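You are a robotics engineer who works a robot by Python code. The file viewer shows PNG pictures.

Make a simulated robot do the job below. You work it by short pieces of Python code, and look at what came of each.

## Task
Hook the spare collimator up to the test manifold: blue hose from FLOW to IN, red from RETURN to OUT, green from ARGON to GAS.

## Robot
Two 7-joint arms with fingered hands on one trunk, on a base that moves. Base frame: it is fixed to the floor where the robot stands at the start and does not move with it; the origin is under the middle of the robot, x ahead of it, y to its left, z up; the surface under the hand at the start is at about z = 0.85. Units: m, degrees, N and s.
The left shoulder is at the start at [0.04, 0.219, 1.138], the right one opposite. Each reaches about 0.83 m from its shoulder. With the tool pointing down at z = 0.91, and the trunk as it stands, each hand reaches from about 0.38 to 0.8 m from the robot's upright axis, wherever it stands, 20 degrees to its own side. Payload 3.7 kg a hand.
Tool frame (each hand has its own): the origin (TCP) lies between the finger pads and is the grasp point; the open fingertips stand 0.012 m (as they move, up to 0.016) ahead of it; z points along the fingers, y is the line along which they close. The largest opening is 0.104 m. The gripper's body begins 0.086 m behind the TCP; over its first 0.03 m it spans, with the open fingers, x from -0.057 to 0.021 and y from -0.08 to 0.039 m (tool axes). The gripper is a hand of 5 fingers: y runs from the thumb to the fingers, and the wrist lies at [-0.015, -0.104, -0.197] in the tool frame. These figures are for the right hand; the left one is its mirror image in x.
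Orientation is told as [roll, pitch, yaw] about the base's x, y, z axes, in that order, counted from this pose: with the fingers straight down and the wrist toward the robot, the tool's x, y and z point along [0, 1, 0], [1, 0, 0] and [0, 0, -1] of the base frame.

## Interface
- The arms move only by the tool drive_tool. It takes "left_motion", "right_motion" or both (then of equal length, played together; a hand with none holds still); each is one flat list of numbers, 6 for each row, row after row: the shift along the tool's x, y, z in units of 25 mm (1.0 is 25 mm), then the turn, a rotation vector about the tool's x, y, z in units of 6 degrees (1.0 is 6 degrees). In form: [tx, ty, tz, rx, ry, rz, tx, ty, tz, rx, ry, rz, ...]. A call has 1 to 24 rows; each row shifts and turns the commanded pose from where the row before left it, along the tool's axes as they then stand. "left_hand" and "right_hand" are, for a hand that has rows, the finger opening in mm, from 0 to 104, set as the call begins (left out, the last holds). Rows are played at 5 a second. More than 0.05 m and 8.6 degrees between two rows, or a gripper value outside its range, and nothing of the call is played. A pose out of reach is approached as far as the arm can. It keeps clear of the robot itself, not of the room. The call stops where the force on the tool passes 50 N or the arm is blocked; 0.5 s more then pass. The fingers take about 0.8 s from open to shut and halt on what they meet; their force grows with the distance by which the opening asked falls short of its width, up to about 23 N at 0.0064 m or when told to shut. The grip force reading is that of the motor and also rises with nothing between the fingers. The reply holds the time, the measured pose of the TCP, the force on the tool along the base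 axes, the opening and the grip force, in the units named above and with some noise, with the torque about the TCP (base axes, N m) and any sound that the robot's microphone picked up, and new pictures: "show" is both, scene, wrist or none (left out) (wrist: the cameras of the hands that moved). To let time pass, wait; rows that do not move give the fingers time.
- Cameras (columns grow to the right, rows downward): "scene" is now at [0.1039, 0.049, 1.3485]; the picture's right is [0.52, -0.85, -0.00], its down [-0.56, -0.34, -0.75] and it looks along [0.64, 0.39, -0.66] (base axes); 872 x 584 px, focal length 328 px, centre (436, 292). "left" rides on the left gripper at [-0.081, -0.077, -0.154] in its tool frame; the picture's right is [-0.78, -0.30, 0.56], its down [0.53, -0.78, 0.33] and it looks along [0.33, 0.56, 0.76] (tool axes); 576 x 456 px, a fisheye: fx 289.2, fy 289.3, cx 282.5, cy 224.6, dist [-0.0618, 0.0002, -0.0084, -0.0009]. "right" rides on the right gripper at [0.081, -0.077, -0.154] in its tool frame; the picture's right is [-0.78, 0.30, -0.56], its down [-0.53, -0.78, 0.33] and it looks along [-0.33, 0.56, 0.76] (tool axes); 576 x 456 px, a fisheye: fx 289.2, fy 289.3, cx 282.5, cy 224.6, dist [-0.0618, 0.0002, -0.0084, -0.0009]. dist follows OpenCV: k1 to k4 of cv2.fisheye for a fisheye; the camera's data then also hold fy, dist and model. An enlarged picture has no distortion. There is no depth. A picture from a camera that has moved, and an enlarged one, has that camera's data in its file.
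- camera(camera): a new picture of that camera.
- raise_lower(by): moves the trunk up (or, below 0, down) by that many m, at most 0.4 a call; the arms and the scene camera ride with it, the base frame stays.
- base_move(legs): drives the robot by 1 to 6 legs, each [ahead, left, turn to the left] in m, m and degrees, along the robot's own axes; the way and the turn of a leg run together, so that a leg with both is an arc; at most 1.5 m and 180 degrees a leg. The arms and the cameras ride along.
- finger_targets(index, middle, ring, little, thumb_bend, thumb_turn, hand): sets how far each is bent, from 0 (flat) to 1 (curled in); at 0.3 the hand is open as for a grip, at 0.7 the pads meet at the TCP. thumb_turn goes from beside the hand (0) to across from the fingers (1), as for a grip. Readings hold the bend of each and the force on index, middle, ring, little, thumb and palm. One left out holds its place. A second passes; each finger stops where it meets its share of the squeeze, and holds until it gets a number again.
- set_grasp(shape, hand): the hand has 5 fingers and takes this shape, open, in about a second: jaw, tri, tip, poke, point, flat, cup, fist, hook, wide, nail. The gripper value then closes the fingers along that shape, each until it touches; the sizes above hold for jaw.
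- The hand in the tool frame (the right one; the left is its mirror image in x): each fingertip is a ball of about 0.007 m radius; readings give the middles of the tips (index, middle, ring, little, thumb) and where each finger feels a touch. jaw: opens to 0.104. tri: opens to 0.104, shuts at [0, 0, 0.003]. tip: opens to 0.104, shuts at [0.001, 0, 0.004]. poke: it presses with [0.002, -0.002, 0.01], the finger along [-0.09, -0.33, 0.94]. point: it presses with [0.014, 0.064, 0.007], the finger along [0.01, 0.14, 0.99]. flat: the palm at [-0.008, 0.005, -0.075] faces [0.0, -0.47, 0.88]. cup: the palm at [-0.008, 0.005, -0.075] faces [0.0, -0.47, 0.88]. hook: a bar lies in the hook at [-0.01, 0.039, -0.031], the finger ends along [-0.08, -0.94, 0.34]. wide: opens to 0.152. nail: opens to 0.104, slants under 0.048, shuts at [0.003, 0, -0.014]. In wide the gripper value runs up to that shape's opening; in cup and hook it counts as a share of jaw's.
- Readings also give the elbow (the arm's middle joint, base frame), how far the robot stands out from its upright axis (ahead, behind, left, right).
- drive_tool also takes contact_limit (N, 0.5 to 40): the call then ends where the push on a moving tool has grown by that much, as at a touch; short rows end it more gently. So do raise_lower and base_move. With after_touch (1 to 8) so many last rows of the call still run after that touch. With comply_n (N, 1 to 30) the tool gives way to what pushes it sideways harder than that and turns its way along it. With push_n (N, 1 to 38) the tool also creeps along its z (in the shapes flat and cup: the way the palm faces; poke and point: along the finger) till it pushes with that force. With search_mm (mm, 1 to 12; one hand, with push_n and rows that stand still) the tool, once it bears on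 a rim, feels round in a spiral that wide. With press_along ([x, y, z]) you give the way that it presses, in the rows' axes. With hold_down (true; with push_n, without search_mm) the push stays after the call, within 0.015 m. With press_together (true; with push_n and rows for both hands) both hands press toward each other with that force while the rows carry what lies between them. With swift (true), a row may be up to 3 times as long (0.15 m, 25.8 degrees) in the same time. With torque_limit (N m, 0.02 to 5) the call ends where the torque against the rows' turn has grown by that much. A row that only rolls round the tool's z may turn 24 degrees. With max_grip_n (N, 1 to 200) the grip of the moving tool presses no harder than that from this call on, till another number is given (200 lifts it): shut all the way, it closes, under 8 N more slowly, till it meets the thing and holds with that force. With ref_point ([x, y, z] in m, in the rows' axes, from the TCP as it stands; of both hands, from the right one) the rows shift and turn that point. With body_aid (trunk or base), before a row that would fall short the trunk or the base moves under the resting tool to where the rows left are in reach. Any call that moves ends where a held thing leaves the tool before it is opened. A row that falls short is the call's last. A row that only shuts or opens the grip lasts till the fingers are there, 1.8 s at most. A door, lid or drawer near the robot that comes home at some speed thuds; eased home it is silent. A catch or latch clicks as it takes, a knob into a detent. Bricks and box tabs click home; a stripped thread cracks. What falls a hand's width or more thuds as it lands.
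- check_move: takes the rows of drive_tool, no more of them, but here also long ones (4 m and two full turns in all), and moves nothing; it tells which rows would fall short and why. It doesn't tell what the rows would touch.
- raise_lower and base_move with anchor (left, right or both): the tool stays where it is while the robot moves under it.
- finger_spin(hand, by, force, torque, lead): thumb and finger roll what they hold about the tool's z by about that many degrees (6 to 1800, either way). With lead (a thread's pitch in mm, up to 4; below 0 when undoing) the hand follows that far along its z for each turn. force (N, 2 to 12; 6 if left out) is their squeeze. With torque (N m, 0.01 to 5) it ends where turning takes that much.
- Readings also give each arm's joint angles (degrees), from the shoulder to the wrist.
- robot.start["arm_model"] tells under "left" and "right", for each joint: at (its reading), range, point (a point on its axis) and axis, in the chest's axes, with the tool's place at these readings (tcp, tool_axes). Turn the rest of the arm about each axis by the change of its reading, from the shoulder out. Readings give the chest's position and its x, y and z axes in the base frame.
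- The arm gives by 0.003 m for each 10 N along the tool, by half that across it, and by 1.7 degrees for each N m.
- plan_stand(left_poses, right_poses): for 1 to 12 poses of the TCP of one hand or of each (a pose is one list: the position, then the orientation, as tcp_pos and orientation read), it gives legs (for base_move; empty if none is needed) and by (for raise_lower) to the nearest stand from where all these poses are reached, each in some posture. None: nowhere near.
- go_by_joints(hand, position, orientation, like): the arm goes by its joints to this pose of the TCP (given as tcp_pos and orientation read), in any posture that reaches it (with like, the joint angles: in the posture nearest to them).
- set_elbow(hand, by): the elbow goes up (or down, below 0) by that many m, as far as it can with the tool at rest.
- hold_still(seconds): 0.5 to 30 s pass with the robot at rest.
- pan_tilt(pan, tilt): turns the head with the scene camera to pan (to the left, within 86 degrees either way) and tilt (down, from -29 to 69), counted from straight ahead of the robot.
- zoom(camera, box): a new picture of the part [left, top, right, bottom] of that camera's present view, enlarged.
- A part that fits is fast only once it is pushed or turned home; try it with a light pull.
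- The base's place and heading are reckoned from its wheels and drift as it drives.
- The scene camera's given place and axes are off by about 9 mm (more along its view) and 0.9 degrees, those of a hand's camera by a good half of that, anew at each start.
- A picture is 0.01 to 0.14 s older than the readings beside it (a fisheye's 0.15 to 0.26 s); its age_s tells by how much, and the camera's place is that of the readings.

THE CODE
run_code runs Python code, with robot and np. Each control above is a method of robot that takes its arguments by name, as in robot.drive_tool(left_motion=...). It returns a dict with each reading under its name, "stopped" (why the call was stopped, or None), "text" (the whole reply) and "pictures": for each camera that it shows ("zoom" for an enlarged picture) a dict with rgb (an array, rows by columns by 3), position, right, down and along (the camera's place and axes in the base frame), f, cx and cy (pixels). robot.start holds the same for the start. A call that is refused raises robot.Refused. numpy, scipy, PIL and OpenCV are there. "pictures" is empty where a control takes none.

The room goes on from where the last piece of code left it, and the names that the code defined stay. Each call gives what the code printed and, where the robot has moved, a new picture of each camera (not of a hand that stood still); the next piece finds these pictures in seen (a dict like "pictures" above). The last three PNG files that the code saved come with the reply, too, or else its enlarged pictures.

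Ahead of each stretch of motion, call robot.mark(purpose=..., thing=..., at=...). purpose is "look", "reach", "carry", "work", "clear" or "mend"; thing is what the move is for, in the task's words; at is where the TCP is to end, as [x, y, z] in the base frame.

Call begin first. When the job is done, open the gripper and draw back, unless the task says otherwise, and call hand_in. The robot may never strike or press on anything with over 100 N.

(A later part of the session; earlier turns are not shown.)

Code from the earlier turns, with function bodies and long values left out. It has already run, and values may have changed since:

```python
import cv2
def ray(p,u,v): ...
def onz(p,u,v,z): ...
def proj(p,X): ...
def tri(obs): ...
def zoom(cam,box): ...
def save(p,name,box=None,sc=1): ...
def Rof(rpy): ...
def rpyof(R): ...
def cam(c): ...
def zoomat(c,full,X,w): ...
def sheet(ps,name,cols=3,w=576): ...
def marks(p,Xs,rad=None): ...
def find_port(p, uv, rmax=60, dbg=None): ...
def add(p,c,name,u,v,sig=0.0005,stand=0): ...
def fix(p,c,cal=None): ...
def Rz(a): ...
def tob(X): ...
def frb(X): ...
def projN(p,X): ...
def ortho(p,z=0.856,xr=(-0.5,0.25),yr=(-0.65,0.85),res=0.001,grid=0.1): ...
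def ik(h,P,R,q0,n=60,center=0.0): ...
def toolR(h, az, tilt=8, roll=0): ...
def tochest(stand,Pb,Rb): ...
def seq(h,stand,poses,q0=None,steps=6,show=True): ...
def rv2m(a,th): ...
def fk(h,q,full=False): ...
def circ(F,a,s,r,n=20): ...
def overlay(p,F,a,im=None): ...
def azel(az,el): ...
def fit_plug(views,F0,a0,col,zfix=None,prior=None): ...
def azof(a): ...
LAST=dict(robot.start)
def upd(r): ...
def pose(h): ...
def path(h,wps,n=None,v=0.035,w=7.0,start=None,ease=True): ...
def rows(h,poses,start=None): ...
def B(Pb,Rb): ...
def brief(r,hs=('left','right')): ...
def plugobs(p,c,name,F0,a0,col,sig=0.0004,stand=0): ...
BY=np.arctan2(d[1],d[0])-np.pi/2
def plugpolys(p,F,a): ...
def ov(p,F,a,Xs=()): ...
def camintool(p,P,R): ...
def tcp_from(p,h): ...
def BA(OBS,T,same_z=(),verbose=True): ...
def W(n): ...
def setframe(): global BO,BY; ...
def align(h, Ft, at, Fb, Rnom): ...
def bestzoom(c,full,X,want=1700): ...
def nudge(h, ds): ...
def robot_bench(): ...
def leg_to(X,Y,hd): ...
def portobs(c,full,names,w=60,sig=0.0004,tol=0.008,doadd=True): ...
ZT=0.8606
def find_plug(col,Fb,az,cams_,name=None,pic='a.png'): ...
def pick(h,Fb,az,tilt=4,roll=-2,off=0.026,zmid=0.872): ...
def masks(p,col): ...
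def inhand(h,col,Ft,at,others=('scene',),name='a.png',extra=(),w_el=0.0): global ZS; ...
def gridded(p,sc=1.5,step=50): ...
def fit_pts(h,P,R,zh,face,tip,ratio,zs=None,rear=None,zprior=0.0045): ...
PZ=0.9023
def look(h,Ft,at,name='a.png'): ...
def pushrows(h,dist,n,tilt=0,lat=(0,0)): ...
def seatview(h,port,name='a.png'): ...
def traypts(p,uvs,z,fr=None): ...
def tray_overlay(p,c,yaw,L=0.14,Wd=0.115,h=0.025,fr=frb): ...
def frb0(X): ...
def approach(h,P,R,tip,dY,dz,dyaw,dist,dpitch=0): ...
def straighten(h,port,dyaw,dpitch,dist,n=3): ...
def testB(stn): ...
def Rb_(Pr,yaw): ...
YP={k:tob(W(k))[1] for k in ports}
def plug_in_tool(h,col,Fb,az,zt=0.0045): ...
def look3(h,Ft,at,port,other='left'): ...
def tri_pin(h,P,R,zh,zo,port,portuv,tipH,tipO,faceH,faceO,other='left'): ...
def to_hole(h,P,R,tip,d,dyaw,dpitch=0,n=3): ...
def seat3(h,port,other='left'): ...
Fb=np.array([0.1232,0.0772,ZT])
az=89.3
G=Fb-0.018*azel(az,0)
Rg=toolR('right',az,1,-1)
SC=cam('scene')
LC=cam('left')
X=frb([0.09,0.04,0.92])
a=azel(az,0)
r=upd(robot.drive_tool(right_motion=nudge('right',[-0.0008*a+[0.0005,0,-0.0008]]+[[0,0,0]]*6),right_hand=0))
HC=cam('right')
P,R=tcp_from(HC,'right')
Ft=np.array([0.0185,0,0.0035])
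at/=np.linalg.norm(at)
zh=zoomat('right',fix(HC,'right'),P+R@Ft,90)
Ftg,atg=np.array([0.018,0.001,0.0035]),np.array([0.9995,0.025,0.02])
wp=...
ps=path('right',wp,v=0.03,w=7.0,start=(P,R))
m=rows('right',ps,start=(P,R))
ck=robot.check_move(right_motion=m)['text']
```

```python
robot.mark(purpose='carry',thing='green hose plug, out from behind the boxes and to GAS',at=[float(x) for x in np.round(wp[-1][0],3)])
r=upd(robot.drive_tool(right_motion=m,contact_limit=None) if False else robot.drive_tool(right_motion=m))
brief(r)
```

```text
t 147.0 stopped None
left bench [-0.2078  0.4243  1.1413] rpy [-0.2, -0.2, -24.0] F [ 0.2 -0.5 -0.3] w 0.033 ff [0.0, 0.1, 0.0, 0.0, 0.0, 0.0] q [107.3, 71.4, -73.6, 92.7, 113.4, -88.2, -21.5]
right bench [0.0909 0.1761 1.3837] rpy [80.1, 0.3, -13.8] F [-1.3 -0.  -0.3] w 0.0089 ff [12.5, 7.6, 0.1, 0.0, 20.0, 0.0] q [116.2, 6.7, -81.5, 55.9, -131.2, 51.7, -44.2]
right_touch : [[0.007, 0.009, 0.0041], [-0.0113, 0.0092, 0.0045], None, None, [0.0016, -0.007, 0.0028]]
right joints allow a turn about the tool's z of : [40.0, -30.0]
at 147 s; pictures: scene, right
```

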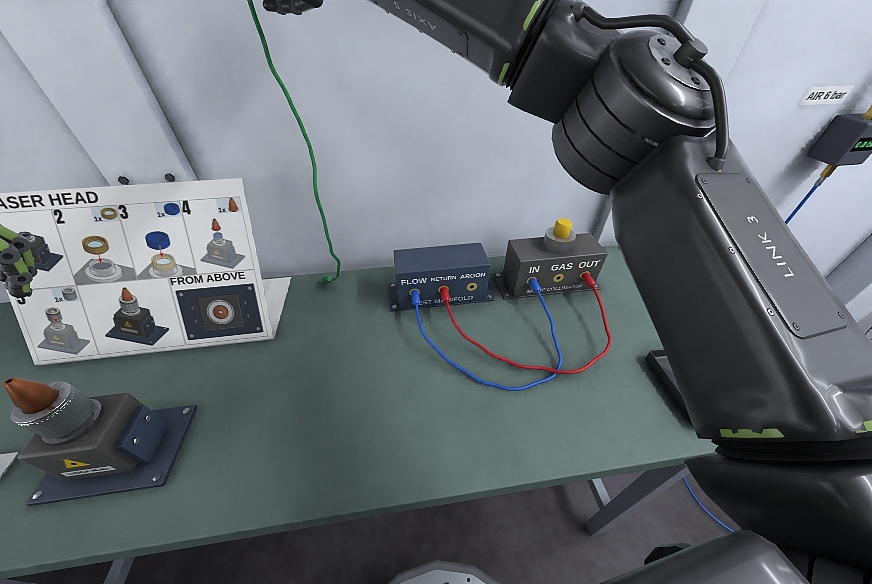

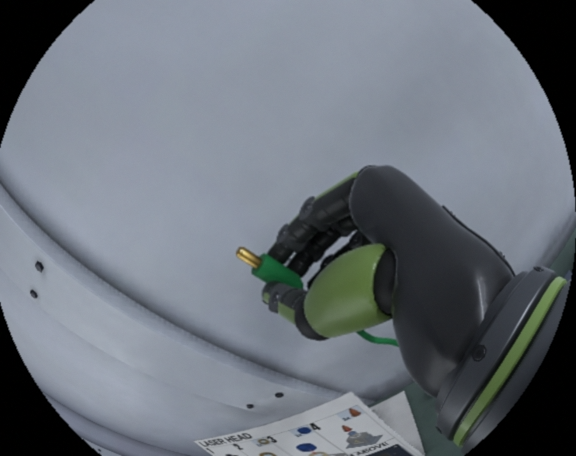

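```python
SC=cam('scene');q=fix(SC,'scene')
print(tob(onz(q,328,282,ZT)))
z=zoom('scene',[270,220,390,300]);save(z['rgb'],'a.png')
LC=cam('left');save(LC['rgb'],'b.png')
```

```text
[0.1106 0.1917 0.8606]
at 149 s; pictures: a.png, b.png
```

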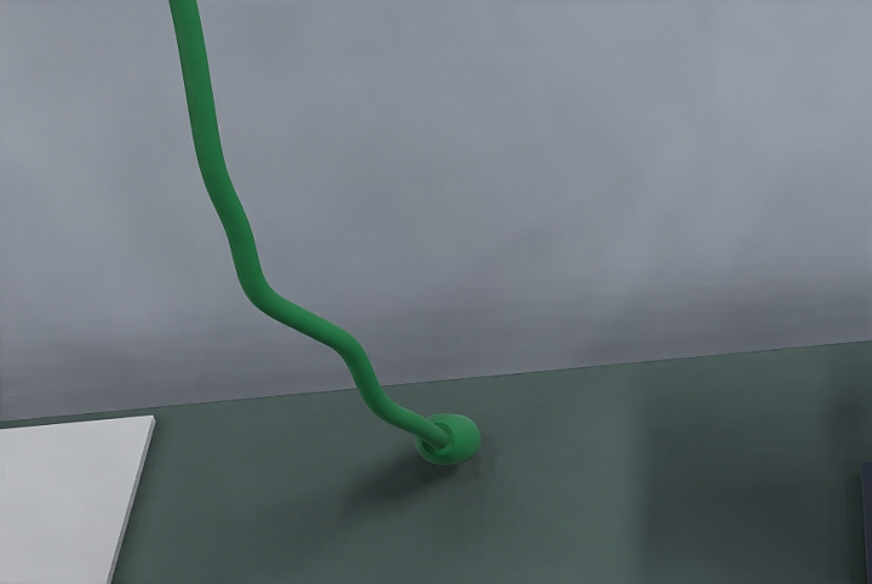

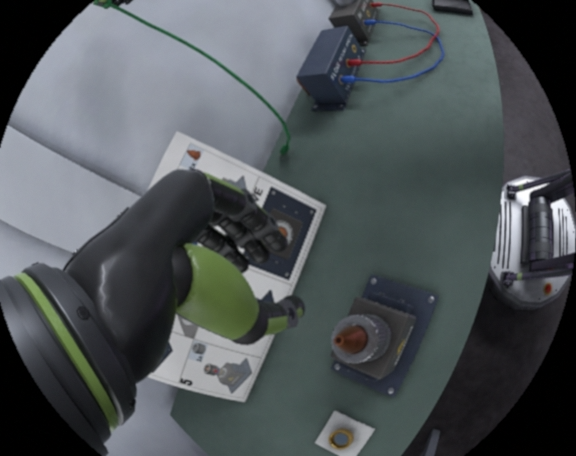

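```python
h='right'
WB=[([-0.07,0.175,1.39],(50,74,0)),([-0.17,0.10,1.365],(40,60,4)),([-0.195,-0.06,1.26],(26,42,8)),([-0.15,-0.22,1.10],(11,20,11)),([-0.09,-0.30,0.97],(2,7,14))]
wpg=[B(p,toolR(h,*o)) for p,o in WB]
fin=align(h,Ftg,atg,[-0.036,YP['GAS'],PZ+0.001],toolR(h,0,4,15))
ps=path(h,wpg+[fin],v=0.038,w=7.5)
print(len(ps))
for p,r_ in ps: print(np.round(tob(p),3),end=' ')
ps=path(h,wpg+[fin],n=24,v=0.038,w=7.5)
try:
    mm=rows(h,ps);print(robot.check_move(right_motion=mm)['text'])
except AssertionError as e: print('too long',e)
```

```text
27
[0.072 0.181 1.385] [0.038 0.186 1.388] [-0.001  0.186  1.389] [-0.037  0.182  1.39 ] [-0.069  0.175  1.39 ] [-0.102  0.162  1.387] [-0.137  0.14   1.38 ] [-0.163  0.114  1.37 ] [-0.175  0.085  1.359] [-0.182  0.053  1.342] [-0.188  0.021  1.322] [-0.192 -0.011  1.299] [-0.194 -0.041  1.276] [-0.195 -0.069  1.253] [-0.193 -0.096  1.229] [-0.188 -0.124  1.204] [-0.18  -0.151  1.178] [-0.17  -0.177  1.152] [-0.16  -0.201  1.125] [-0.149 -0.222  1.097] [-0.138 -0.244  1.069] [-0.125 -0.266  1.04 ] [-0.111 -0.285  1.01 ] [-0.095 -0.298  0.98 ] [-0.078 -0.304  0.949] [-0.062 -0.308  0.921] [-0.054 -0.31   0.906] every row is in reach
right fingertips at the last pose, as now bent (base frame): [[0.71, -0.311, 0.899], [0.693, -0.317, 0.897], [0.675, -0.319, 0.903], [0.662, -0.328, 0.914], [0.696, -0.292, 0.907]]
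at 149 s; pictures: scene
```

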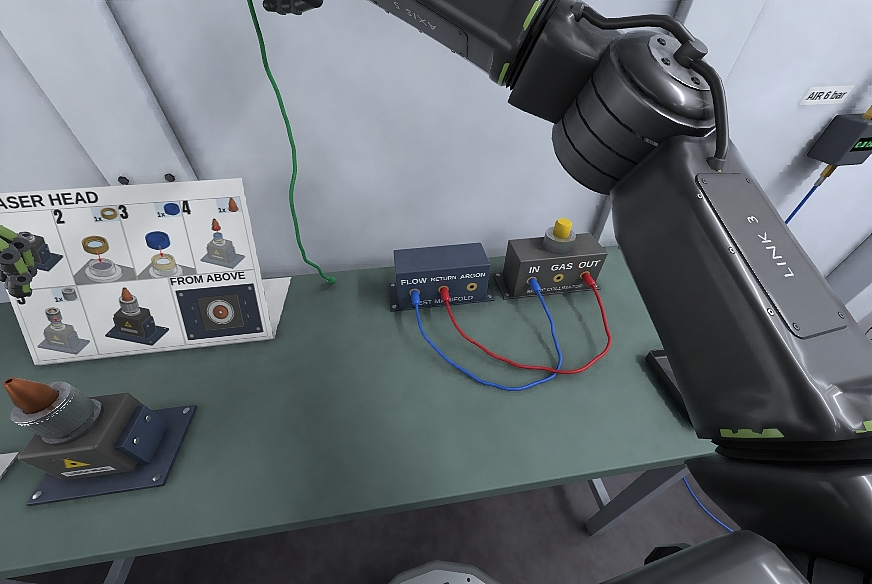

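```python
WB=[([-0.06,0.18,1.41],(52,76,0)),([-0.19,0.135,1.405],(46,68,3)),([-0.22,0.02,1.335],(34,52,6)),([-0.205,-0.09,1.24],(24,40,8))]
wpg=[B(p,toolR(h,*o)) for p,o in WB]
ps=path(h,wpg,v=0.036,w=7.5);print(len(ps))
mm=rows(h,ps);c=robot.check_move(right_motion=mm);print(c['text'])
if 'every row is in reach' in c['text']:
    robot.mark(purpose='carry',thing='green hose plug to GAS',at=[float(x) for x in np.round(fin[0],3)])
    r=upd(robot.drive_tool(right_motion=mm));brief(r,[h])
    save(cam('left')['rgb'],'a.png')
```

```text
18
every row is in reach
right fingertips at the last pose, as now bent (base frame): [[0.499, -0.147, 1.238], [0.489, -0.155, 1.226], [0.472, -0.161, 1.22], [0.459, -0.175, 1.219], [0.479, -0.134, 1.239]]
t 153.4 stopped None
right bench [-0.2064 -0.0895  1.2373] rpy [40.2, 8.0, -47.4] F [ 0.3 -0.5 -0.5] w 0.0088 ff [12.5, 7.4, 0.0, 0.1, 20.0, 0.0] q [148.9, 41.7, -94.2, 124.6, -79.4, 108.6, -16.0]
right_touch : [[0.0074, 0.0093, 0.004], [-0.011, 0.0083, 0.0041], None, None, [0.0002, -0.0072, 0.0036]]
right joints allow a turn about the tool's z of : [220.0, -130.0]
at 154 s; pictures: scene, right, a.png
```

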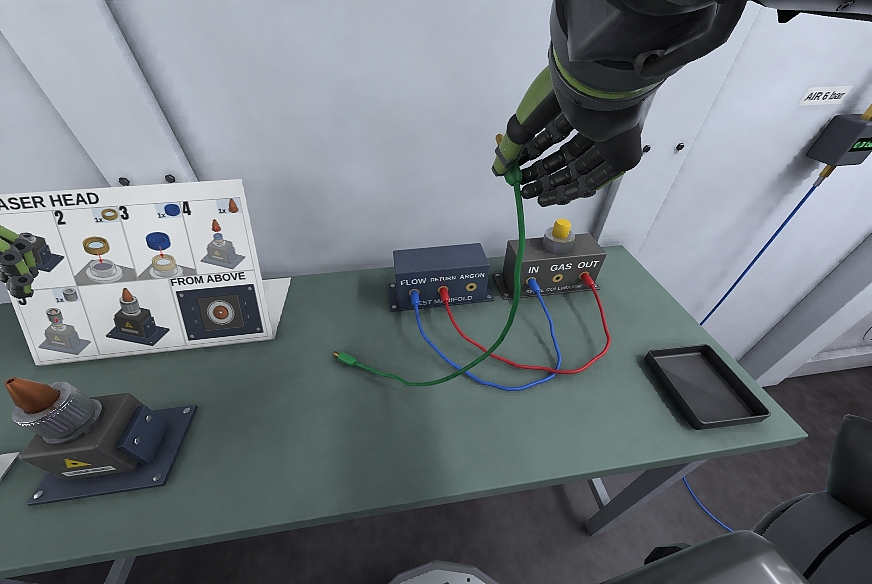

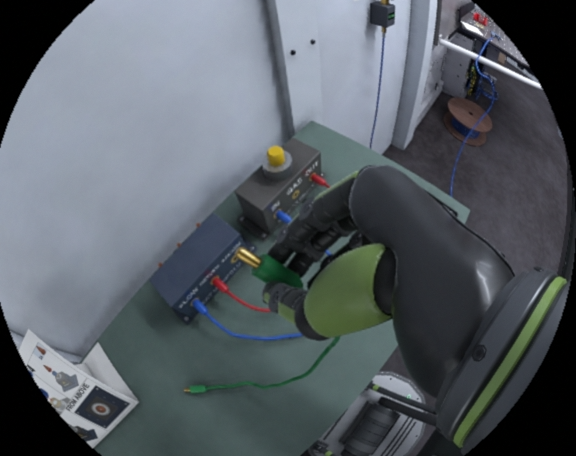

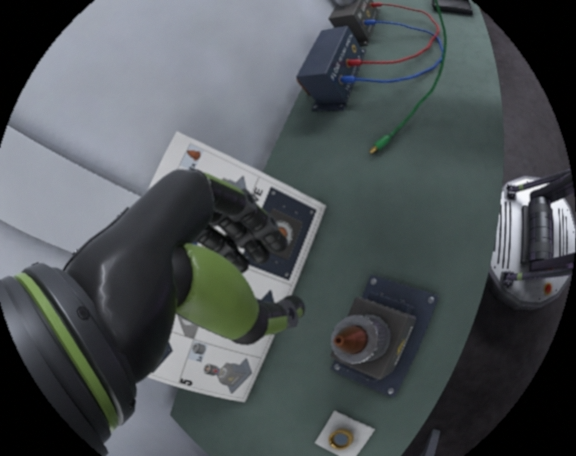

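```python
WB=[([-0.16,-0.22,1.10],(11,21,11)),([-0.095,-0.30,0.97],(2,8,14))]
wpg=[B(p,toolR(h,*o)) for p,o in WB]
ps=path(h,wpg+[fin],v=0.036,w=7.5);print(len(ps))
mm=rows(h,ps+[fin]*2);c=robot.check_move(right_motion=mm);print(c['text'])
if 'every row is in reach' in c['text']:
    r=upd(robot.drive_tool(right_motion=mm));brief(r,[h])
    P,R,zh,zo,zs=look3(h,Ftg,atg,'GAS')
```

```text
14
every row is in reach
right fingertips at the last pose, as now bent (base frame): [[0.71, -0.312, 0.901], [0.693, -0.318, 0.9], [0.675, -0.32, 0.906], [0.662, -0.329, 0.917], [0.697, -0.293, 0.909]]
t 157.4 stopped None
right bench [-0.0505 -0.3099  0.9082] rpy [1.4, 15.0, -70.1] F [-0.3  0.5 -0.5] w 0.0088 ff [12.7, 7.3, 0.0, 0.0, 20.0, 0.1] q [110.5, 56.3, -122.4, 89.7, -97.0, 87.5, -51.5]
left_mean force : [-0.16, -0.18, -0.12]
right_mean force : [-0.09, -0.13, -0.43]
right_touch : [[0.0065, 0.0085, 0.0042], [-0.0108, 0.0086, 0.0038], None, None, [0.0021, -0.0068, 0.0029]]
right joints allow a turn about the tool's z of : [90.0, -100.0]
TCP cam [-0.0513 -0.3085  0.9088] read [-0.0505 -0.3099  0.9082] front [-0.0332 -0.3082  0.9055] tip [-0.0172 -0.3082  0.9055] [ 0.1 -0.2] port [-0.     -0.3097  0.9021] 2148.8
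at 158 s; pictures: scene, right, a.png, b.png
```

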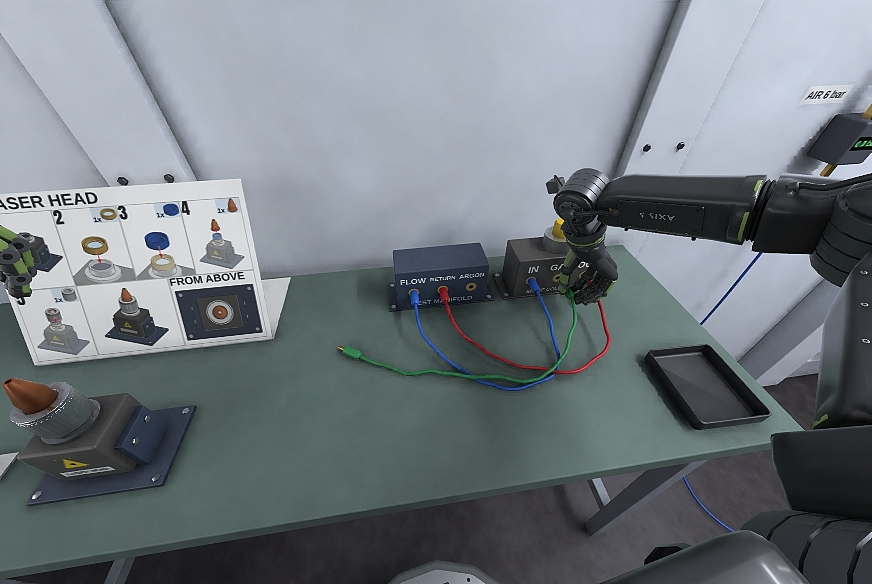

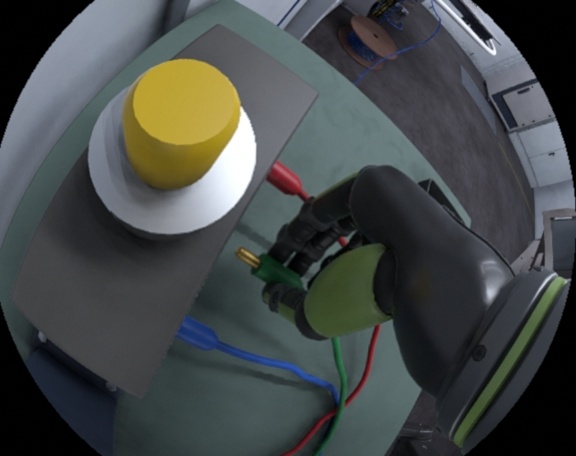

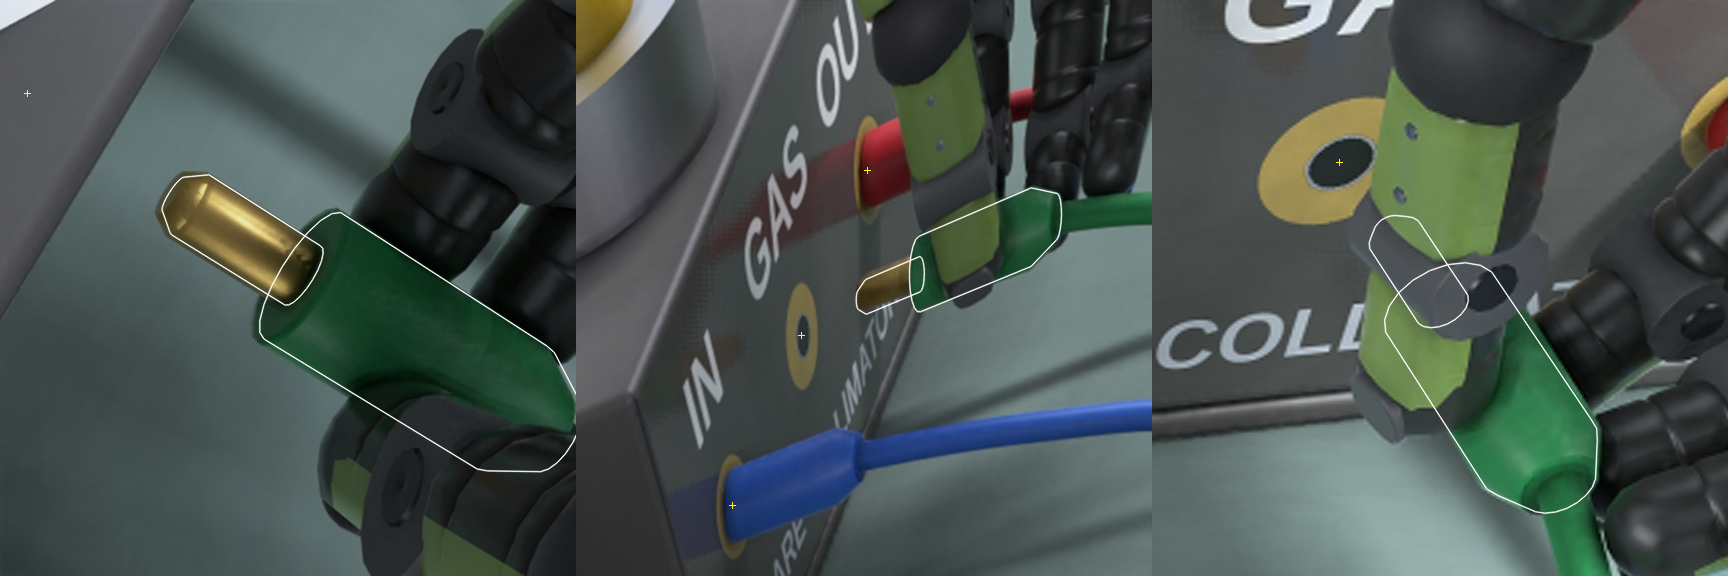

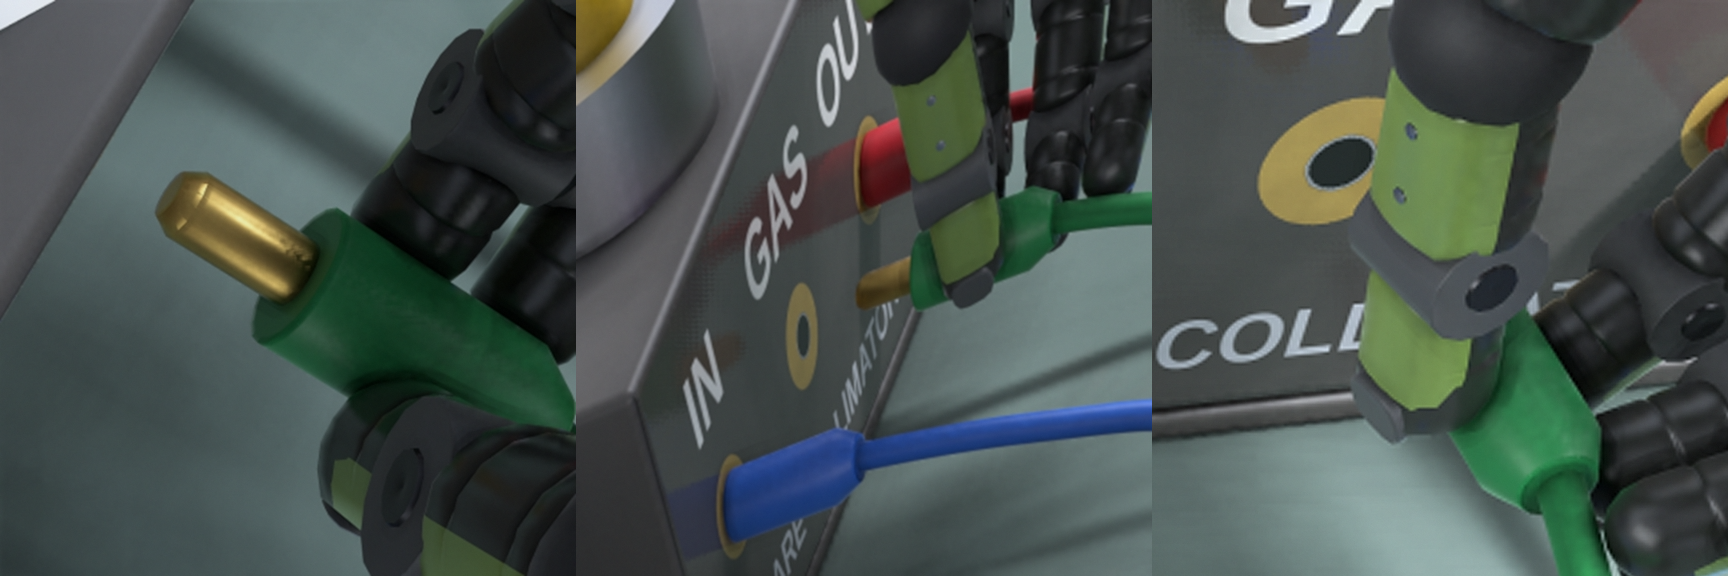

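```python
Xt,Xf,a=tri_pin(h,P,R,zh,zo,'GAS',(226,336),(180,197),(287,294),(298,272),(341,270))
print(tob(W('GAS')),tob(W('IN')),tob(W('OUT')))
```

```text
tip [-0.0179 -0.3082  0.9066] [0.0003, 0.0003] face [-0.0323 -0.3081  0.907 ] [0.0002, 0.0002] len 0.0144 [-0.6 -1.8] tool [0.019  0.0005 0.0021] [0.9981 0.044  0.0426]
[-0.     -0.3097  0.9021] [-0.     -0.2497  0.9021] [-0.     -0.3696  0.9021]
at 158 s; pictures: none, as the robot has not moved
```

```python
robot.mark(purpose='work',thing='green plug into GAS',at=[float(x) for x in np.round(frb([-0.018,YP['GAS'],0.904]),3)])
Ftg=np.array([0.0185,0.0007,0.0026]);atg=np.array([0.9987,0.037,0.035])
r=upd(robot.drive_tool(right_motion=to_hole(h,P,R,Xt,[0.0135,-0.0015,-0.0043],0.3,1.5)));brief(r,[h])
P,R,zh,zo,zs=look3(h,Ftg,atg,'GAS')
```

```text
t 158.6 stopped None
right bench [-0.0379 -0.3111  0.9031] rpy [3.1, 14.9, -69.4] F [ 0.2  0.2 -0.1] w 0.0088 ff [12.7, 7.3, 0.0, 0.0, 20.1, 0.0] q [109.3, 55.5, -122.2, 87.5, -98.1, 85.3, -52.0]
left_mean force : [0.25, -0.15, 0.24]
right_mean force : [0.33, 0.01, -0.37]
right_touch : [[0.0059, 0.0094, 0.0032], [-0.0115, 0.0085, 0.0042], None, None, [0.0009, -0.0073, 0.0029]]
right joints allow a turn about the tool's z of : [90.0, -90.0]
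TCP cam [-0.0381 -0.3113  0.9056] read [-0.0379 -0.3111  0.9031] front [-0.0195 -0.3109  0.9039] tip [-0.0035 -0.3109  0.904 ] [-0.1  0.4] port [-0.     -0.3097  0.9021] 2148.8
at 159 s; pictures: scene, right, a.png, b.png
```

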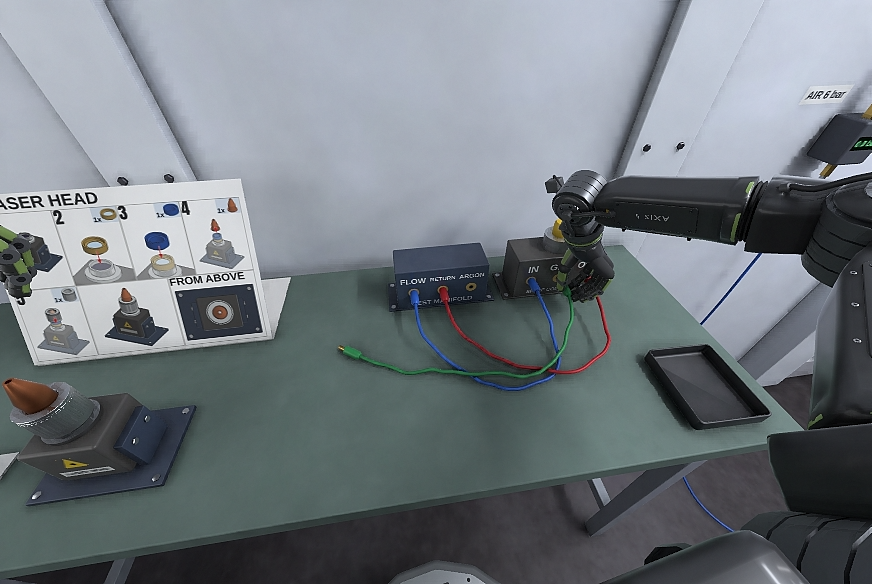

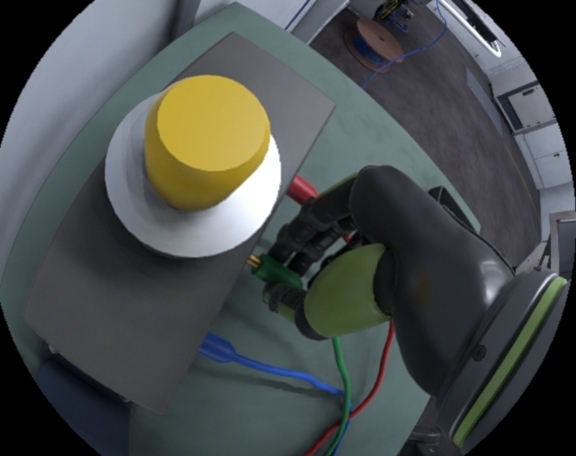

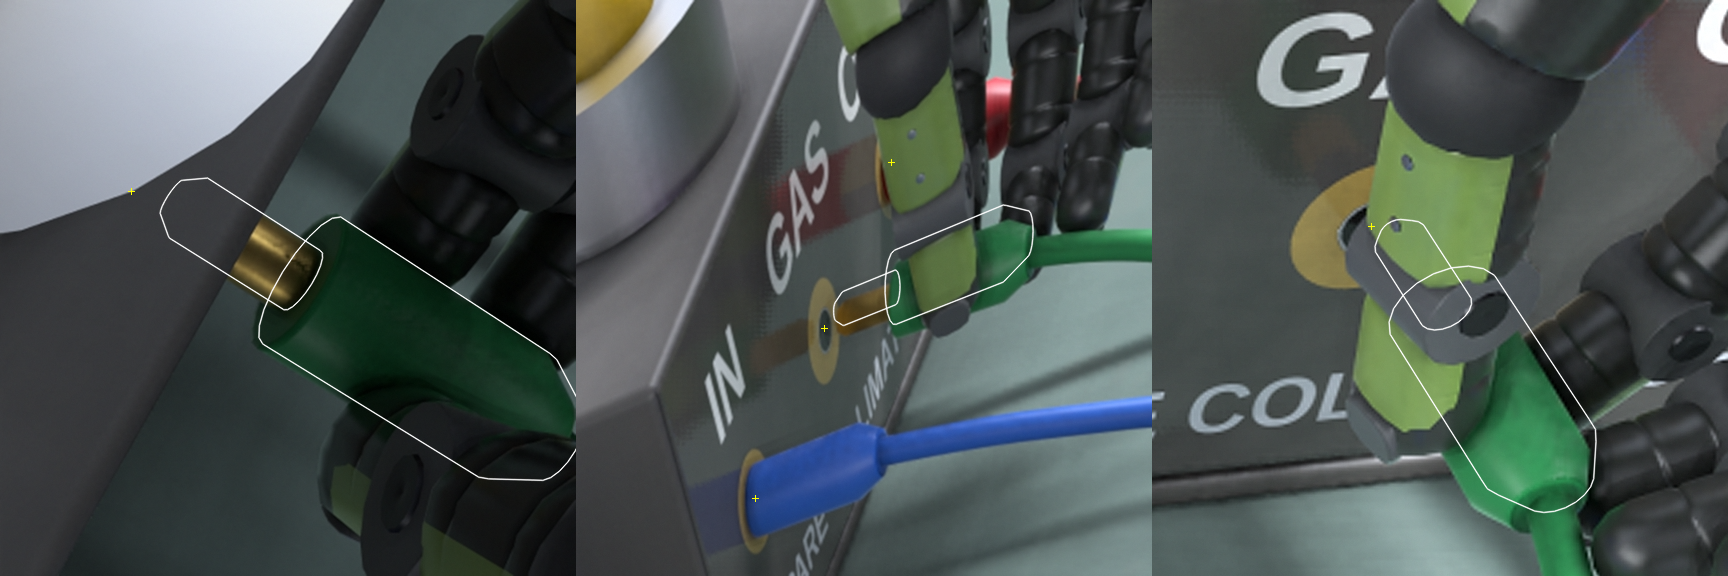

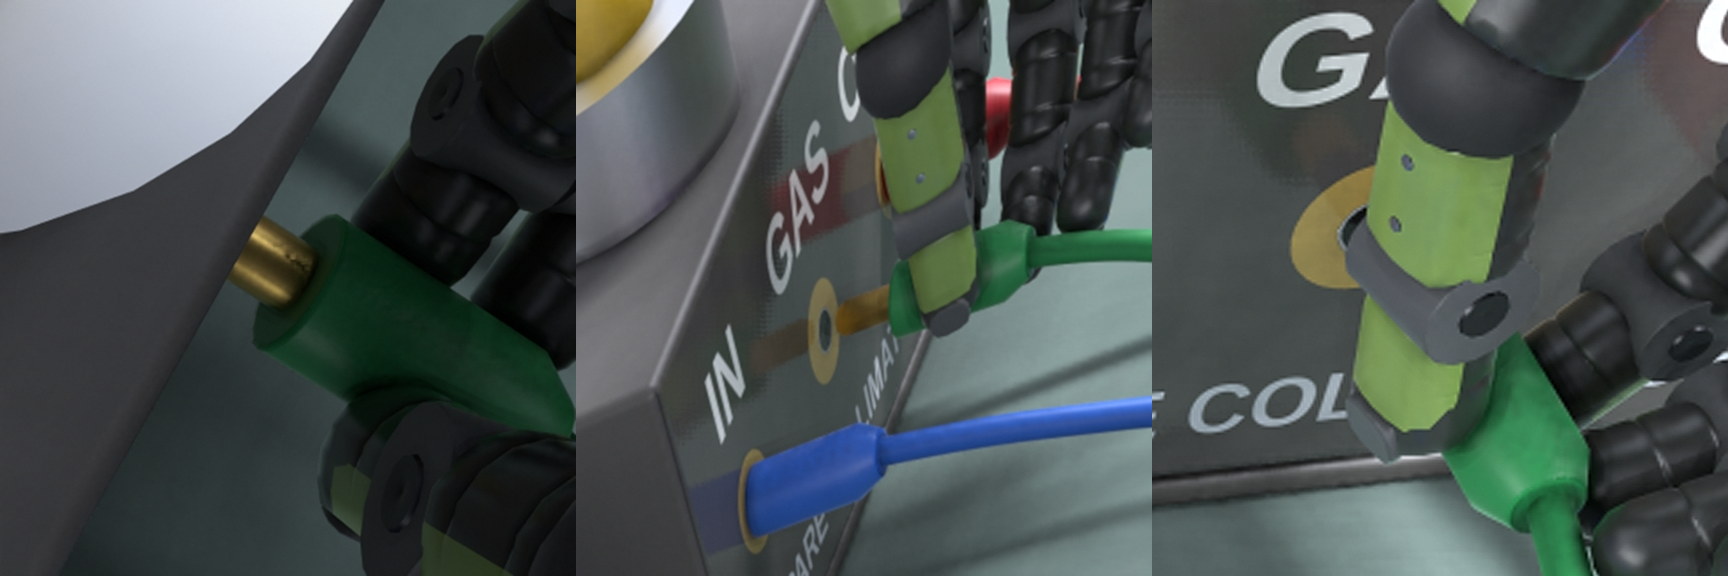

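```python
HC=cam(h);P,R=tcp_from(HC,h);F=P+R@Ftg;ax=Rz(BY)@[1,0,0]
z=zoomat(h,fix(HC,h),W('GAS')-0.024*ax,330);q=fix(z,h)
im=overlay(q,F,R@atg)
for k in ('IN','OUT'):
    im=overlay(dict(q,rgb=im),W(k)-0.0005*ax,ax)
print(tob(F),z['f'],im.shape)
save(cv2.resize(im,None,fx=2,fy=2,interpolation=cv2.INTER_CUBIC),'a.png')
```

```text
[-0.0195 -0.3109  0.9039] 297.9 (576, 576, 3)
at 159 s; pictures: a.png
```

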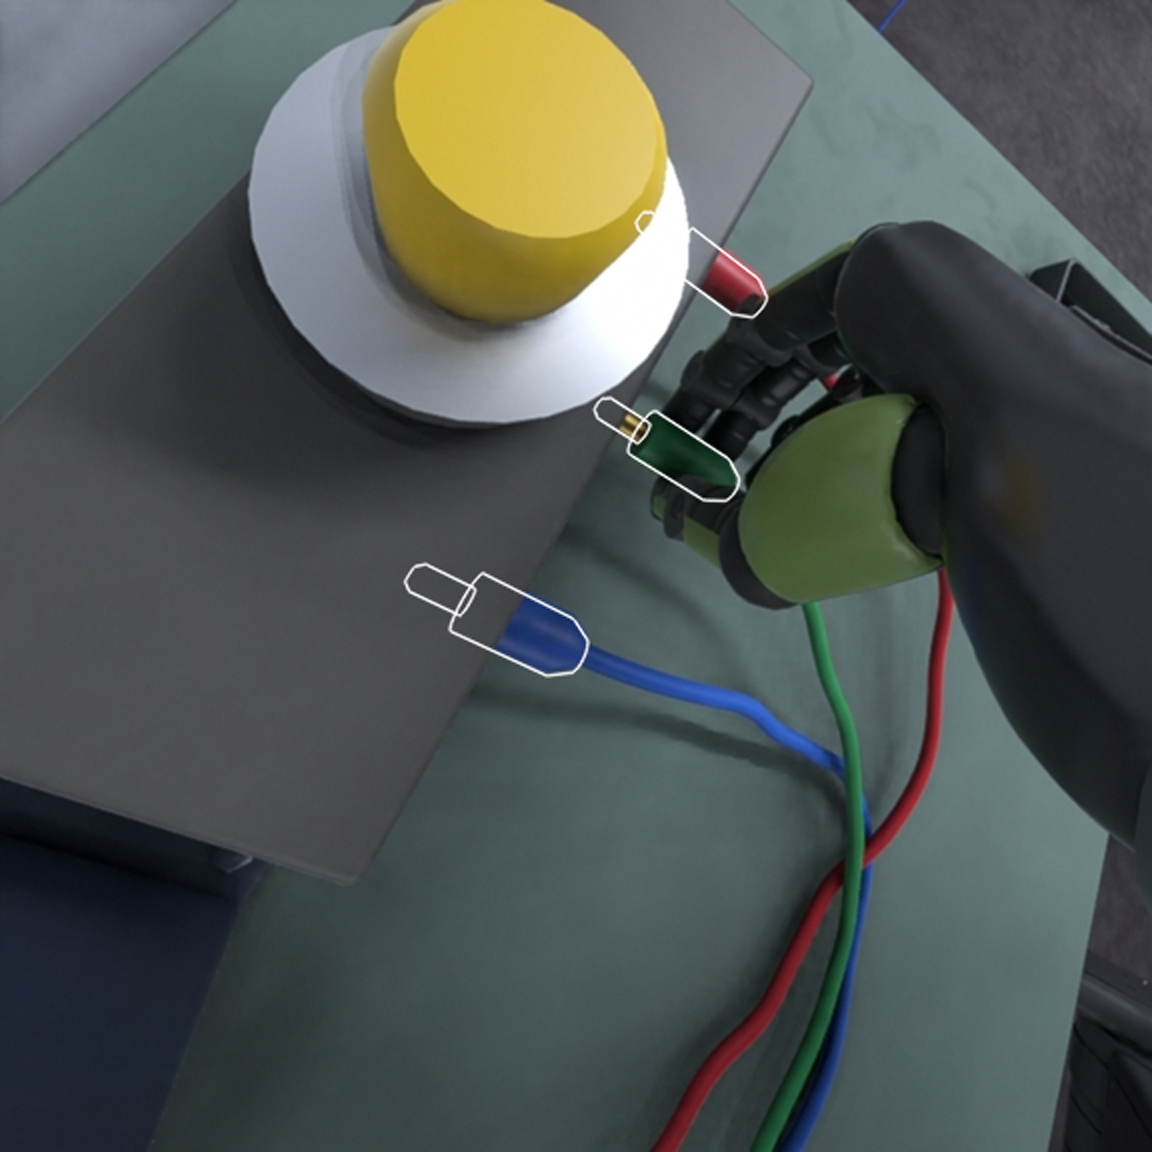

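```python
r=upd(robot.drive_tool(right_motion=nudge(h,[[0.003,0.0005,-0.0005]]+[[0.0035,0,0]]*5),contact_limit=7));brief(r,[h])
seat3(h,'GAS')
```

```text
t 160.2 stopped stopped in row 6 (right hand): the force on the tool changed by as much as was asked; the commanded pose now lies on the row's line, as far along as the tool got
right bench [-0.026  -0.311   0.9026] rpy [3.2, 14.9, -69.3] F [1.8 0.6 1. ] w 0.0088 ff [12.0, 7.7, 0.0, 0.0, 20.1, 0.0] q [108.1, 53.8, -121.6, 84.2, -97.6, 84.6, -53.5]
right_touch : [[0.0068, 0.0093, 0.0043], [-0.01, 0.0087, 0.0047], None, None, [0.0005, -0.0069, 0.0022]]
right joints allow a turn about the tool's z of : [80.0, -90.0]
stopped in row 6 (right hand) : the force on the tool changed by as much as was asked; the commanded pose now lies on the row's line, as far along as the tool got
at 161 s; pictures: scene, right, a.png
```

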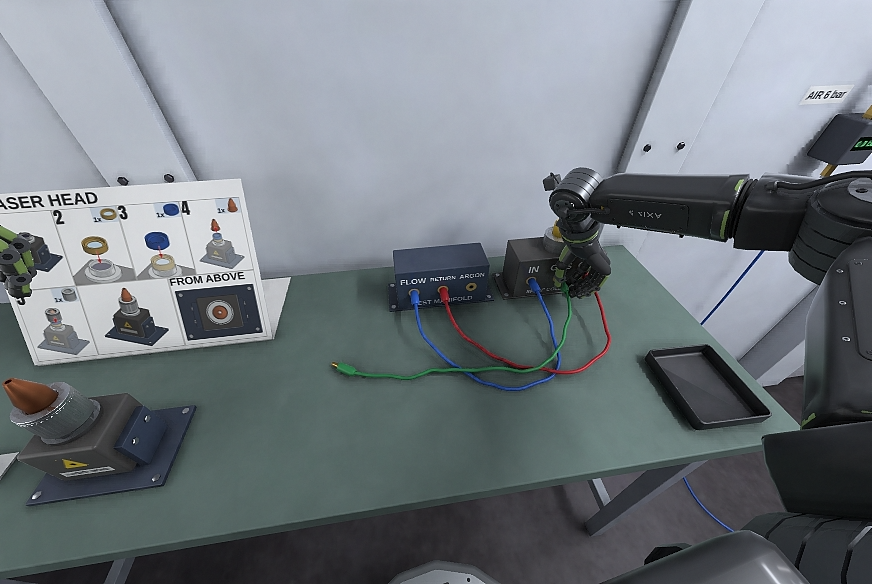

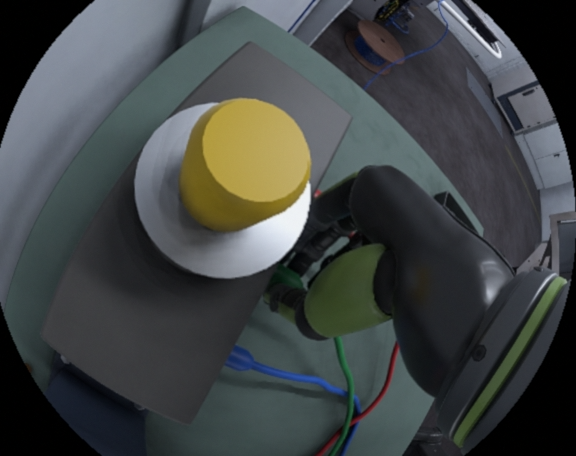

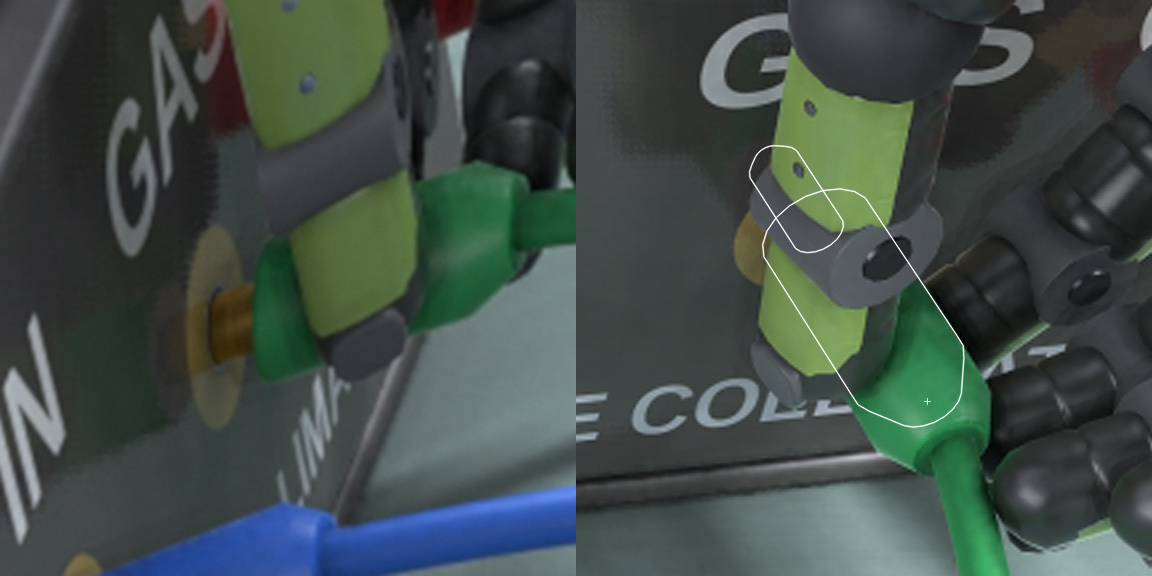

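```python
r=upd(robot.drive_tool(right_motion=pushrows(h,0.0175,6,2.5,(0.001,0)),contact_limit=34));brief(r,[h])
seat3(h,'GAS')
```

```text
t 162.3 stopped None
right bench [-0.0188 -0.3115  0.9026] rpy [4.4, 14.7, -69.3] F [-20.1  -0.7   2. ] w 0.0077 ff [12.2, 7.6, 0.0, 0.0, 22.7, 0.0] q [107.1, 52.8, -121.3, 82.1, -98.1, 83.6, -53.6]
left_mean force : [0.05, -0.17, 0.19]
right_mean force : [-18.48, -6.22, 2.76]
right_touch : [[0.0078, 0.0081, 0.004], [-0.0107, 0.0092, 0.0055], None, None, [-0.0055, -0.0066, 0.0034]]
right joints allow a turn about the tool's z of : [70.0, -90.0]
at 162 s; pictures: scene, right, left, a.png
```

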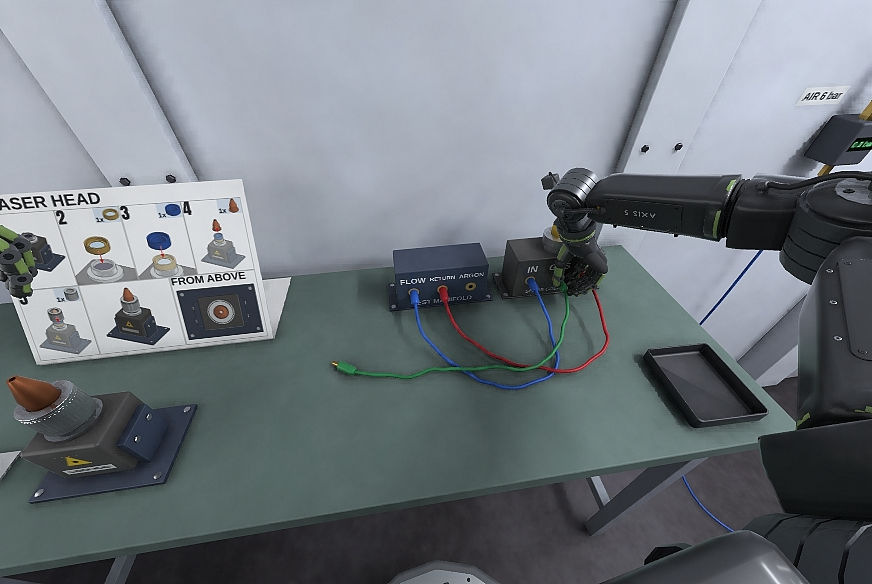

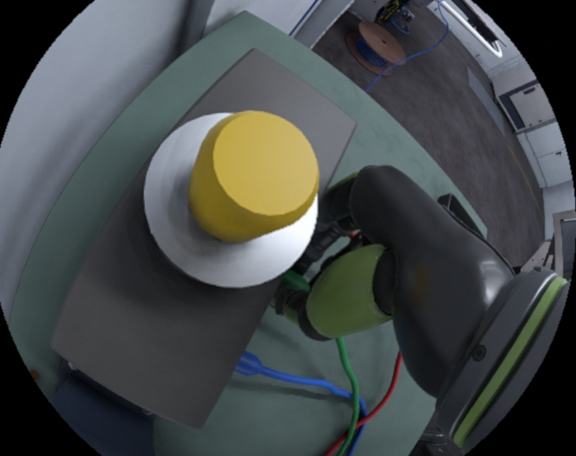

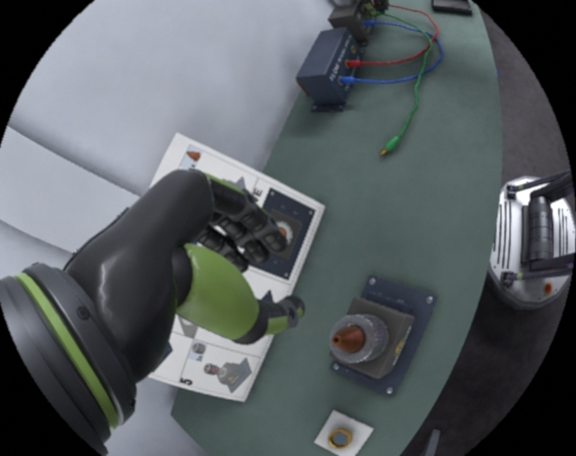

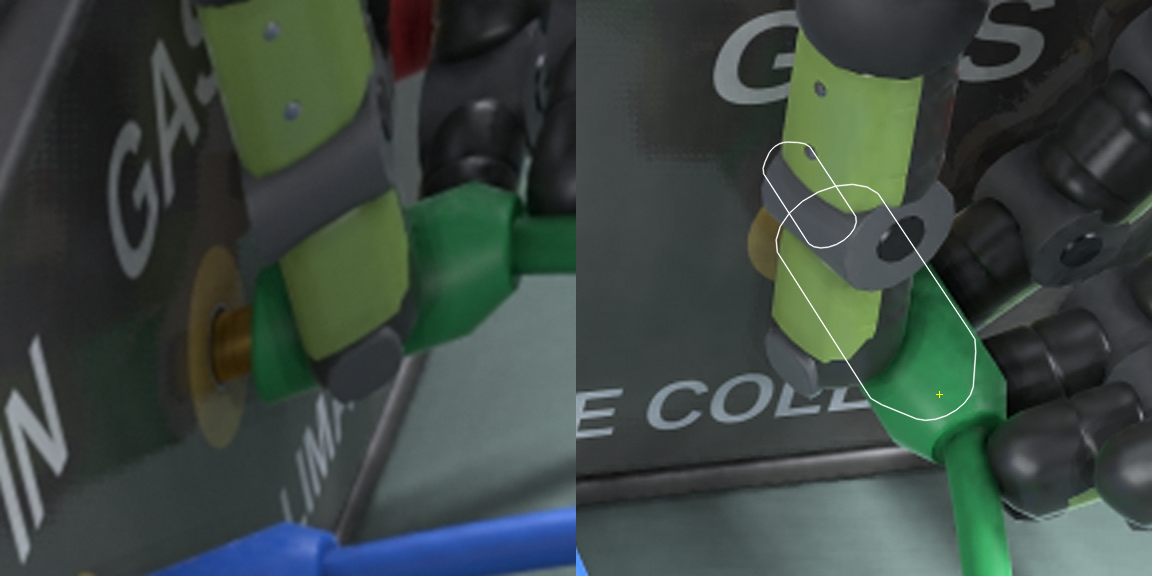

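```python
r=upd(robot.drive_tool(right_motion=nudge(h,[[0.002,0.0004,0.0002]]*3+[[0,0,0]]*2),contact_limit=12));brief(r,[h])
seat3(h,'GAS')
```

```text
t 163.7 stopped None
right bench [-0.0172 -0.3122  0.9026] rpy [4.3, 14.6, -69.5] F [-28.   -2.5   1.4] w 0.0076 ff [13.8, 7.6, 3.3, 0.0, 22.0, 0.1] q [106.7, 52.0, -121.1, 80.7, -97.8, 83.5, -54.2]
left_mean force : [0.06, 0.0, 0.11]
right_mean force : [-26.29, -10.0, 1.13]
right_touch : [[0.0064, 0.0082, 0.0036], [-0.0106, 0.009, 0.0038], [-0.0245, 0.0062, 0.0027], None, [-0.0073, -0.0071, 0.0022]]
right joints allow a turn about the tool's z of : [70.0, -90.0]
at 164 s; pictures: scene, a.png
```

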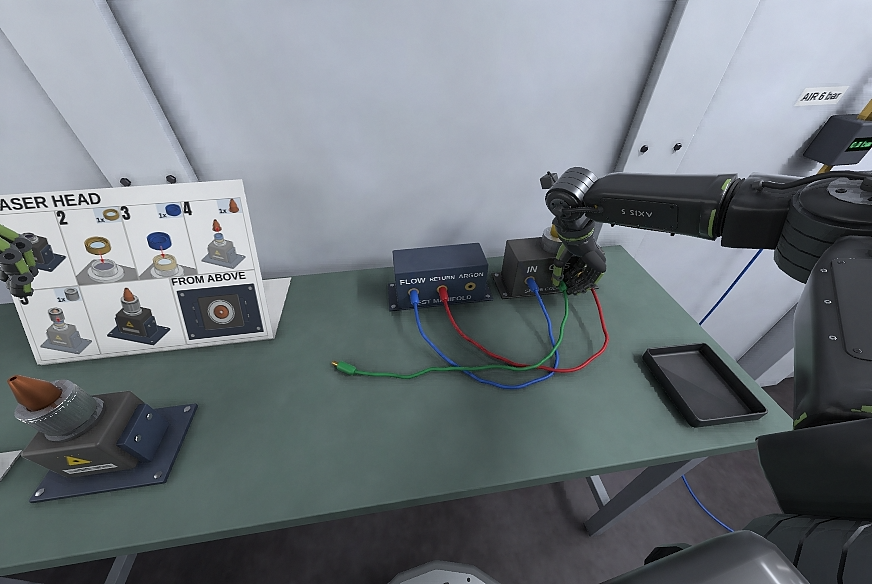

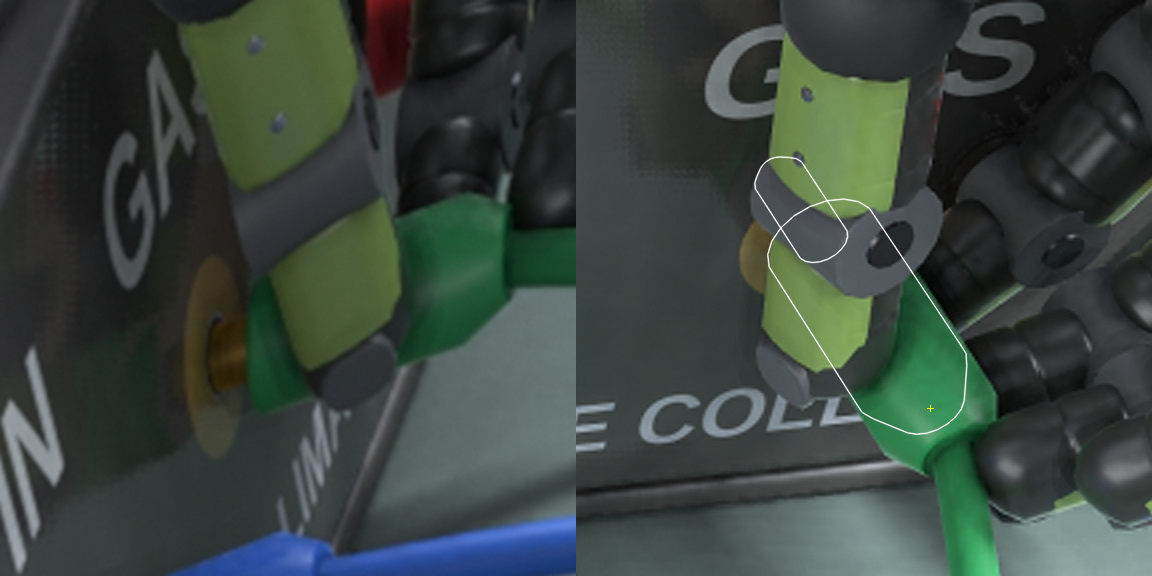

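```python
print([k for k in LAST if 'torq' in k.lower()])
for k in LAST:
    if 'right' in k and 'torq' in k.lower(): print(k,np.round(np.array(LAST[k])@Rz(BY),3))
ax=Rz(BY)@[1,0,0]
OC=cam('left');zo=zoomat('left',fix(OC,'left'),W('GAS')-0.02*ax+[0,0,0.01],24);SC=cam('scene');zs=zoomat('scene',fix(SC,'scene'),W('GAS')-0.03*ax,70)
def ovp(z,c,items):
    q=fix(z,c);im=q['rgb']
    for F,a in items: im=overlay(dict(q,rgb=im),F,a)
    return im
it=[(W('IN')-0.0005*ax,ax),(W('OUT')-0.0005*ax,ax),(W('GAS')-0.0065*ax,ax)]
sheet([cv2.resize(ovp(zo,'left',it),None,fx=1.45,fy=1.45,interpolation=cv2.INTER_CUBIC),ovp(zs,'scene',it)],'a.png',2)
sheet([cv2.resize(zo['rgb'],None,fx=1.45,fy=1.45,interpolation=cv2.INTER_CUBIC),zs],'b.png',2)
HC=cam(h);P,R=tcp_from(HC,h);zh=zoomat(h,fix(HC,h),P,130);save(zh['rgb'],'c.png')
```

```text
['left_wrist_torque', 'right_wrist_torque']
right_wrist_torque [-0.     0.158 -0.18 ]
at 164 s; pictures: a.png, b.png, c.png
```

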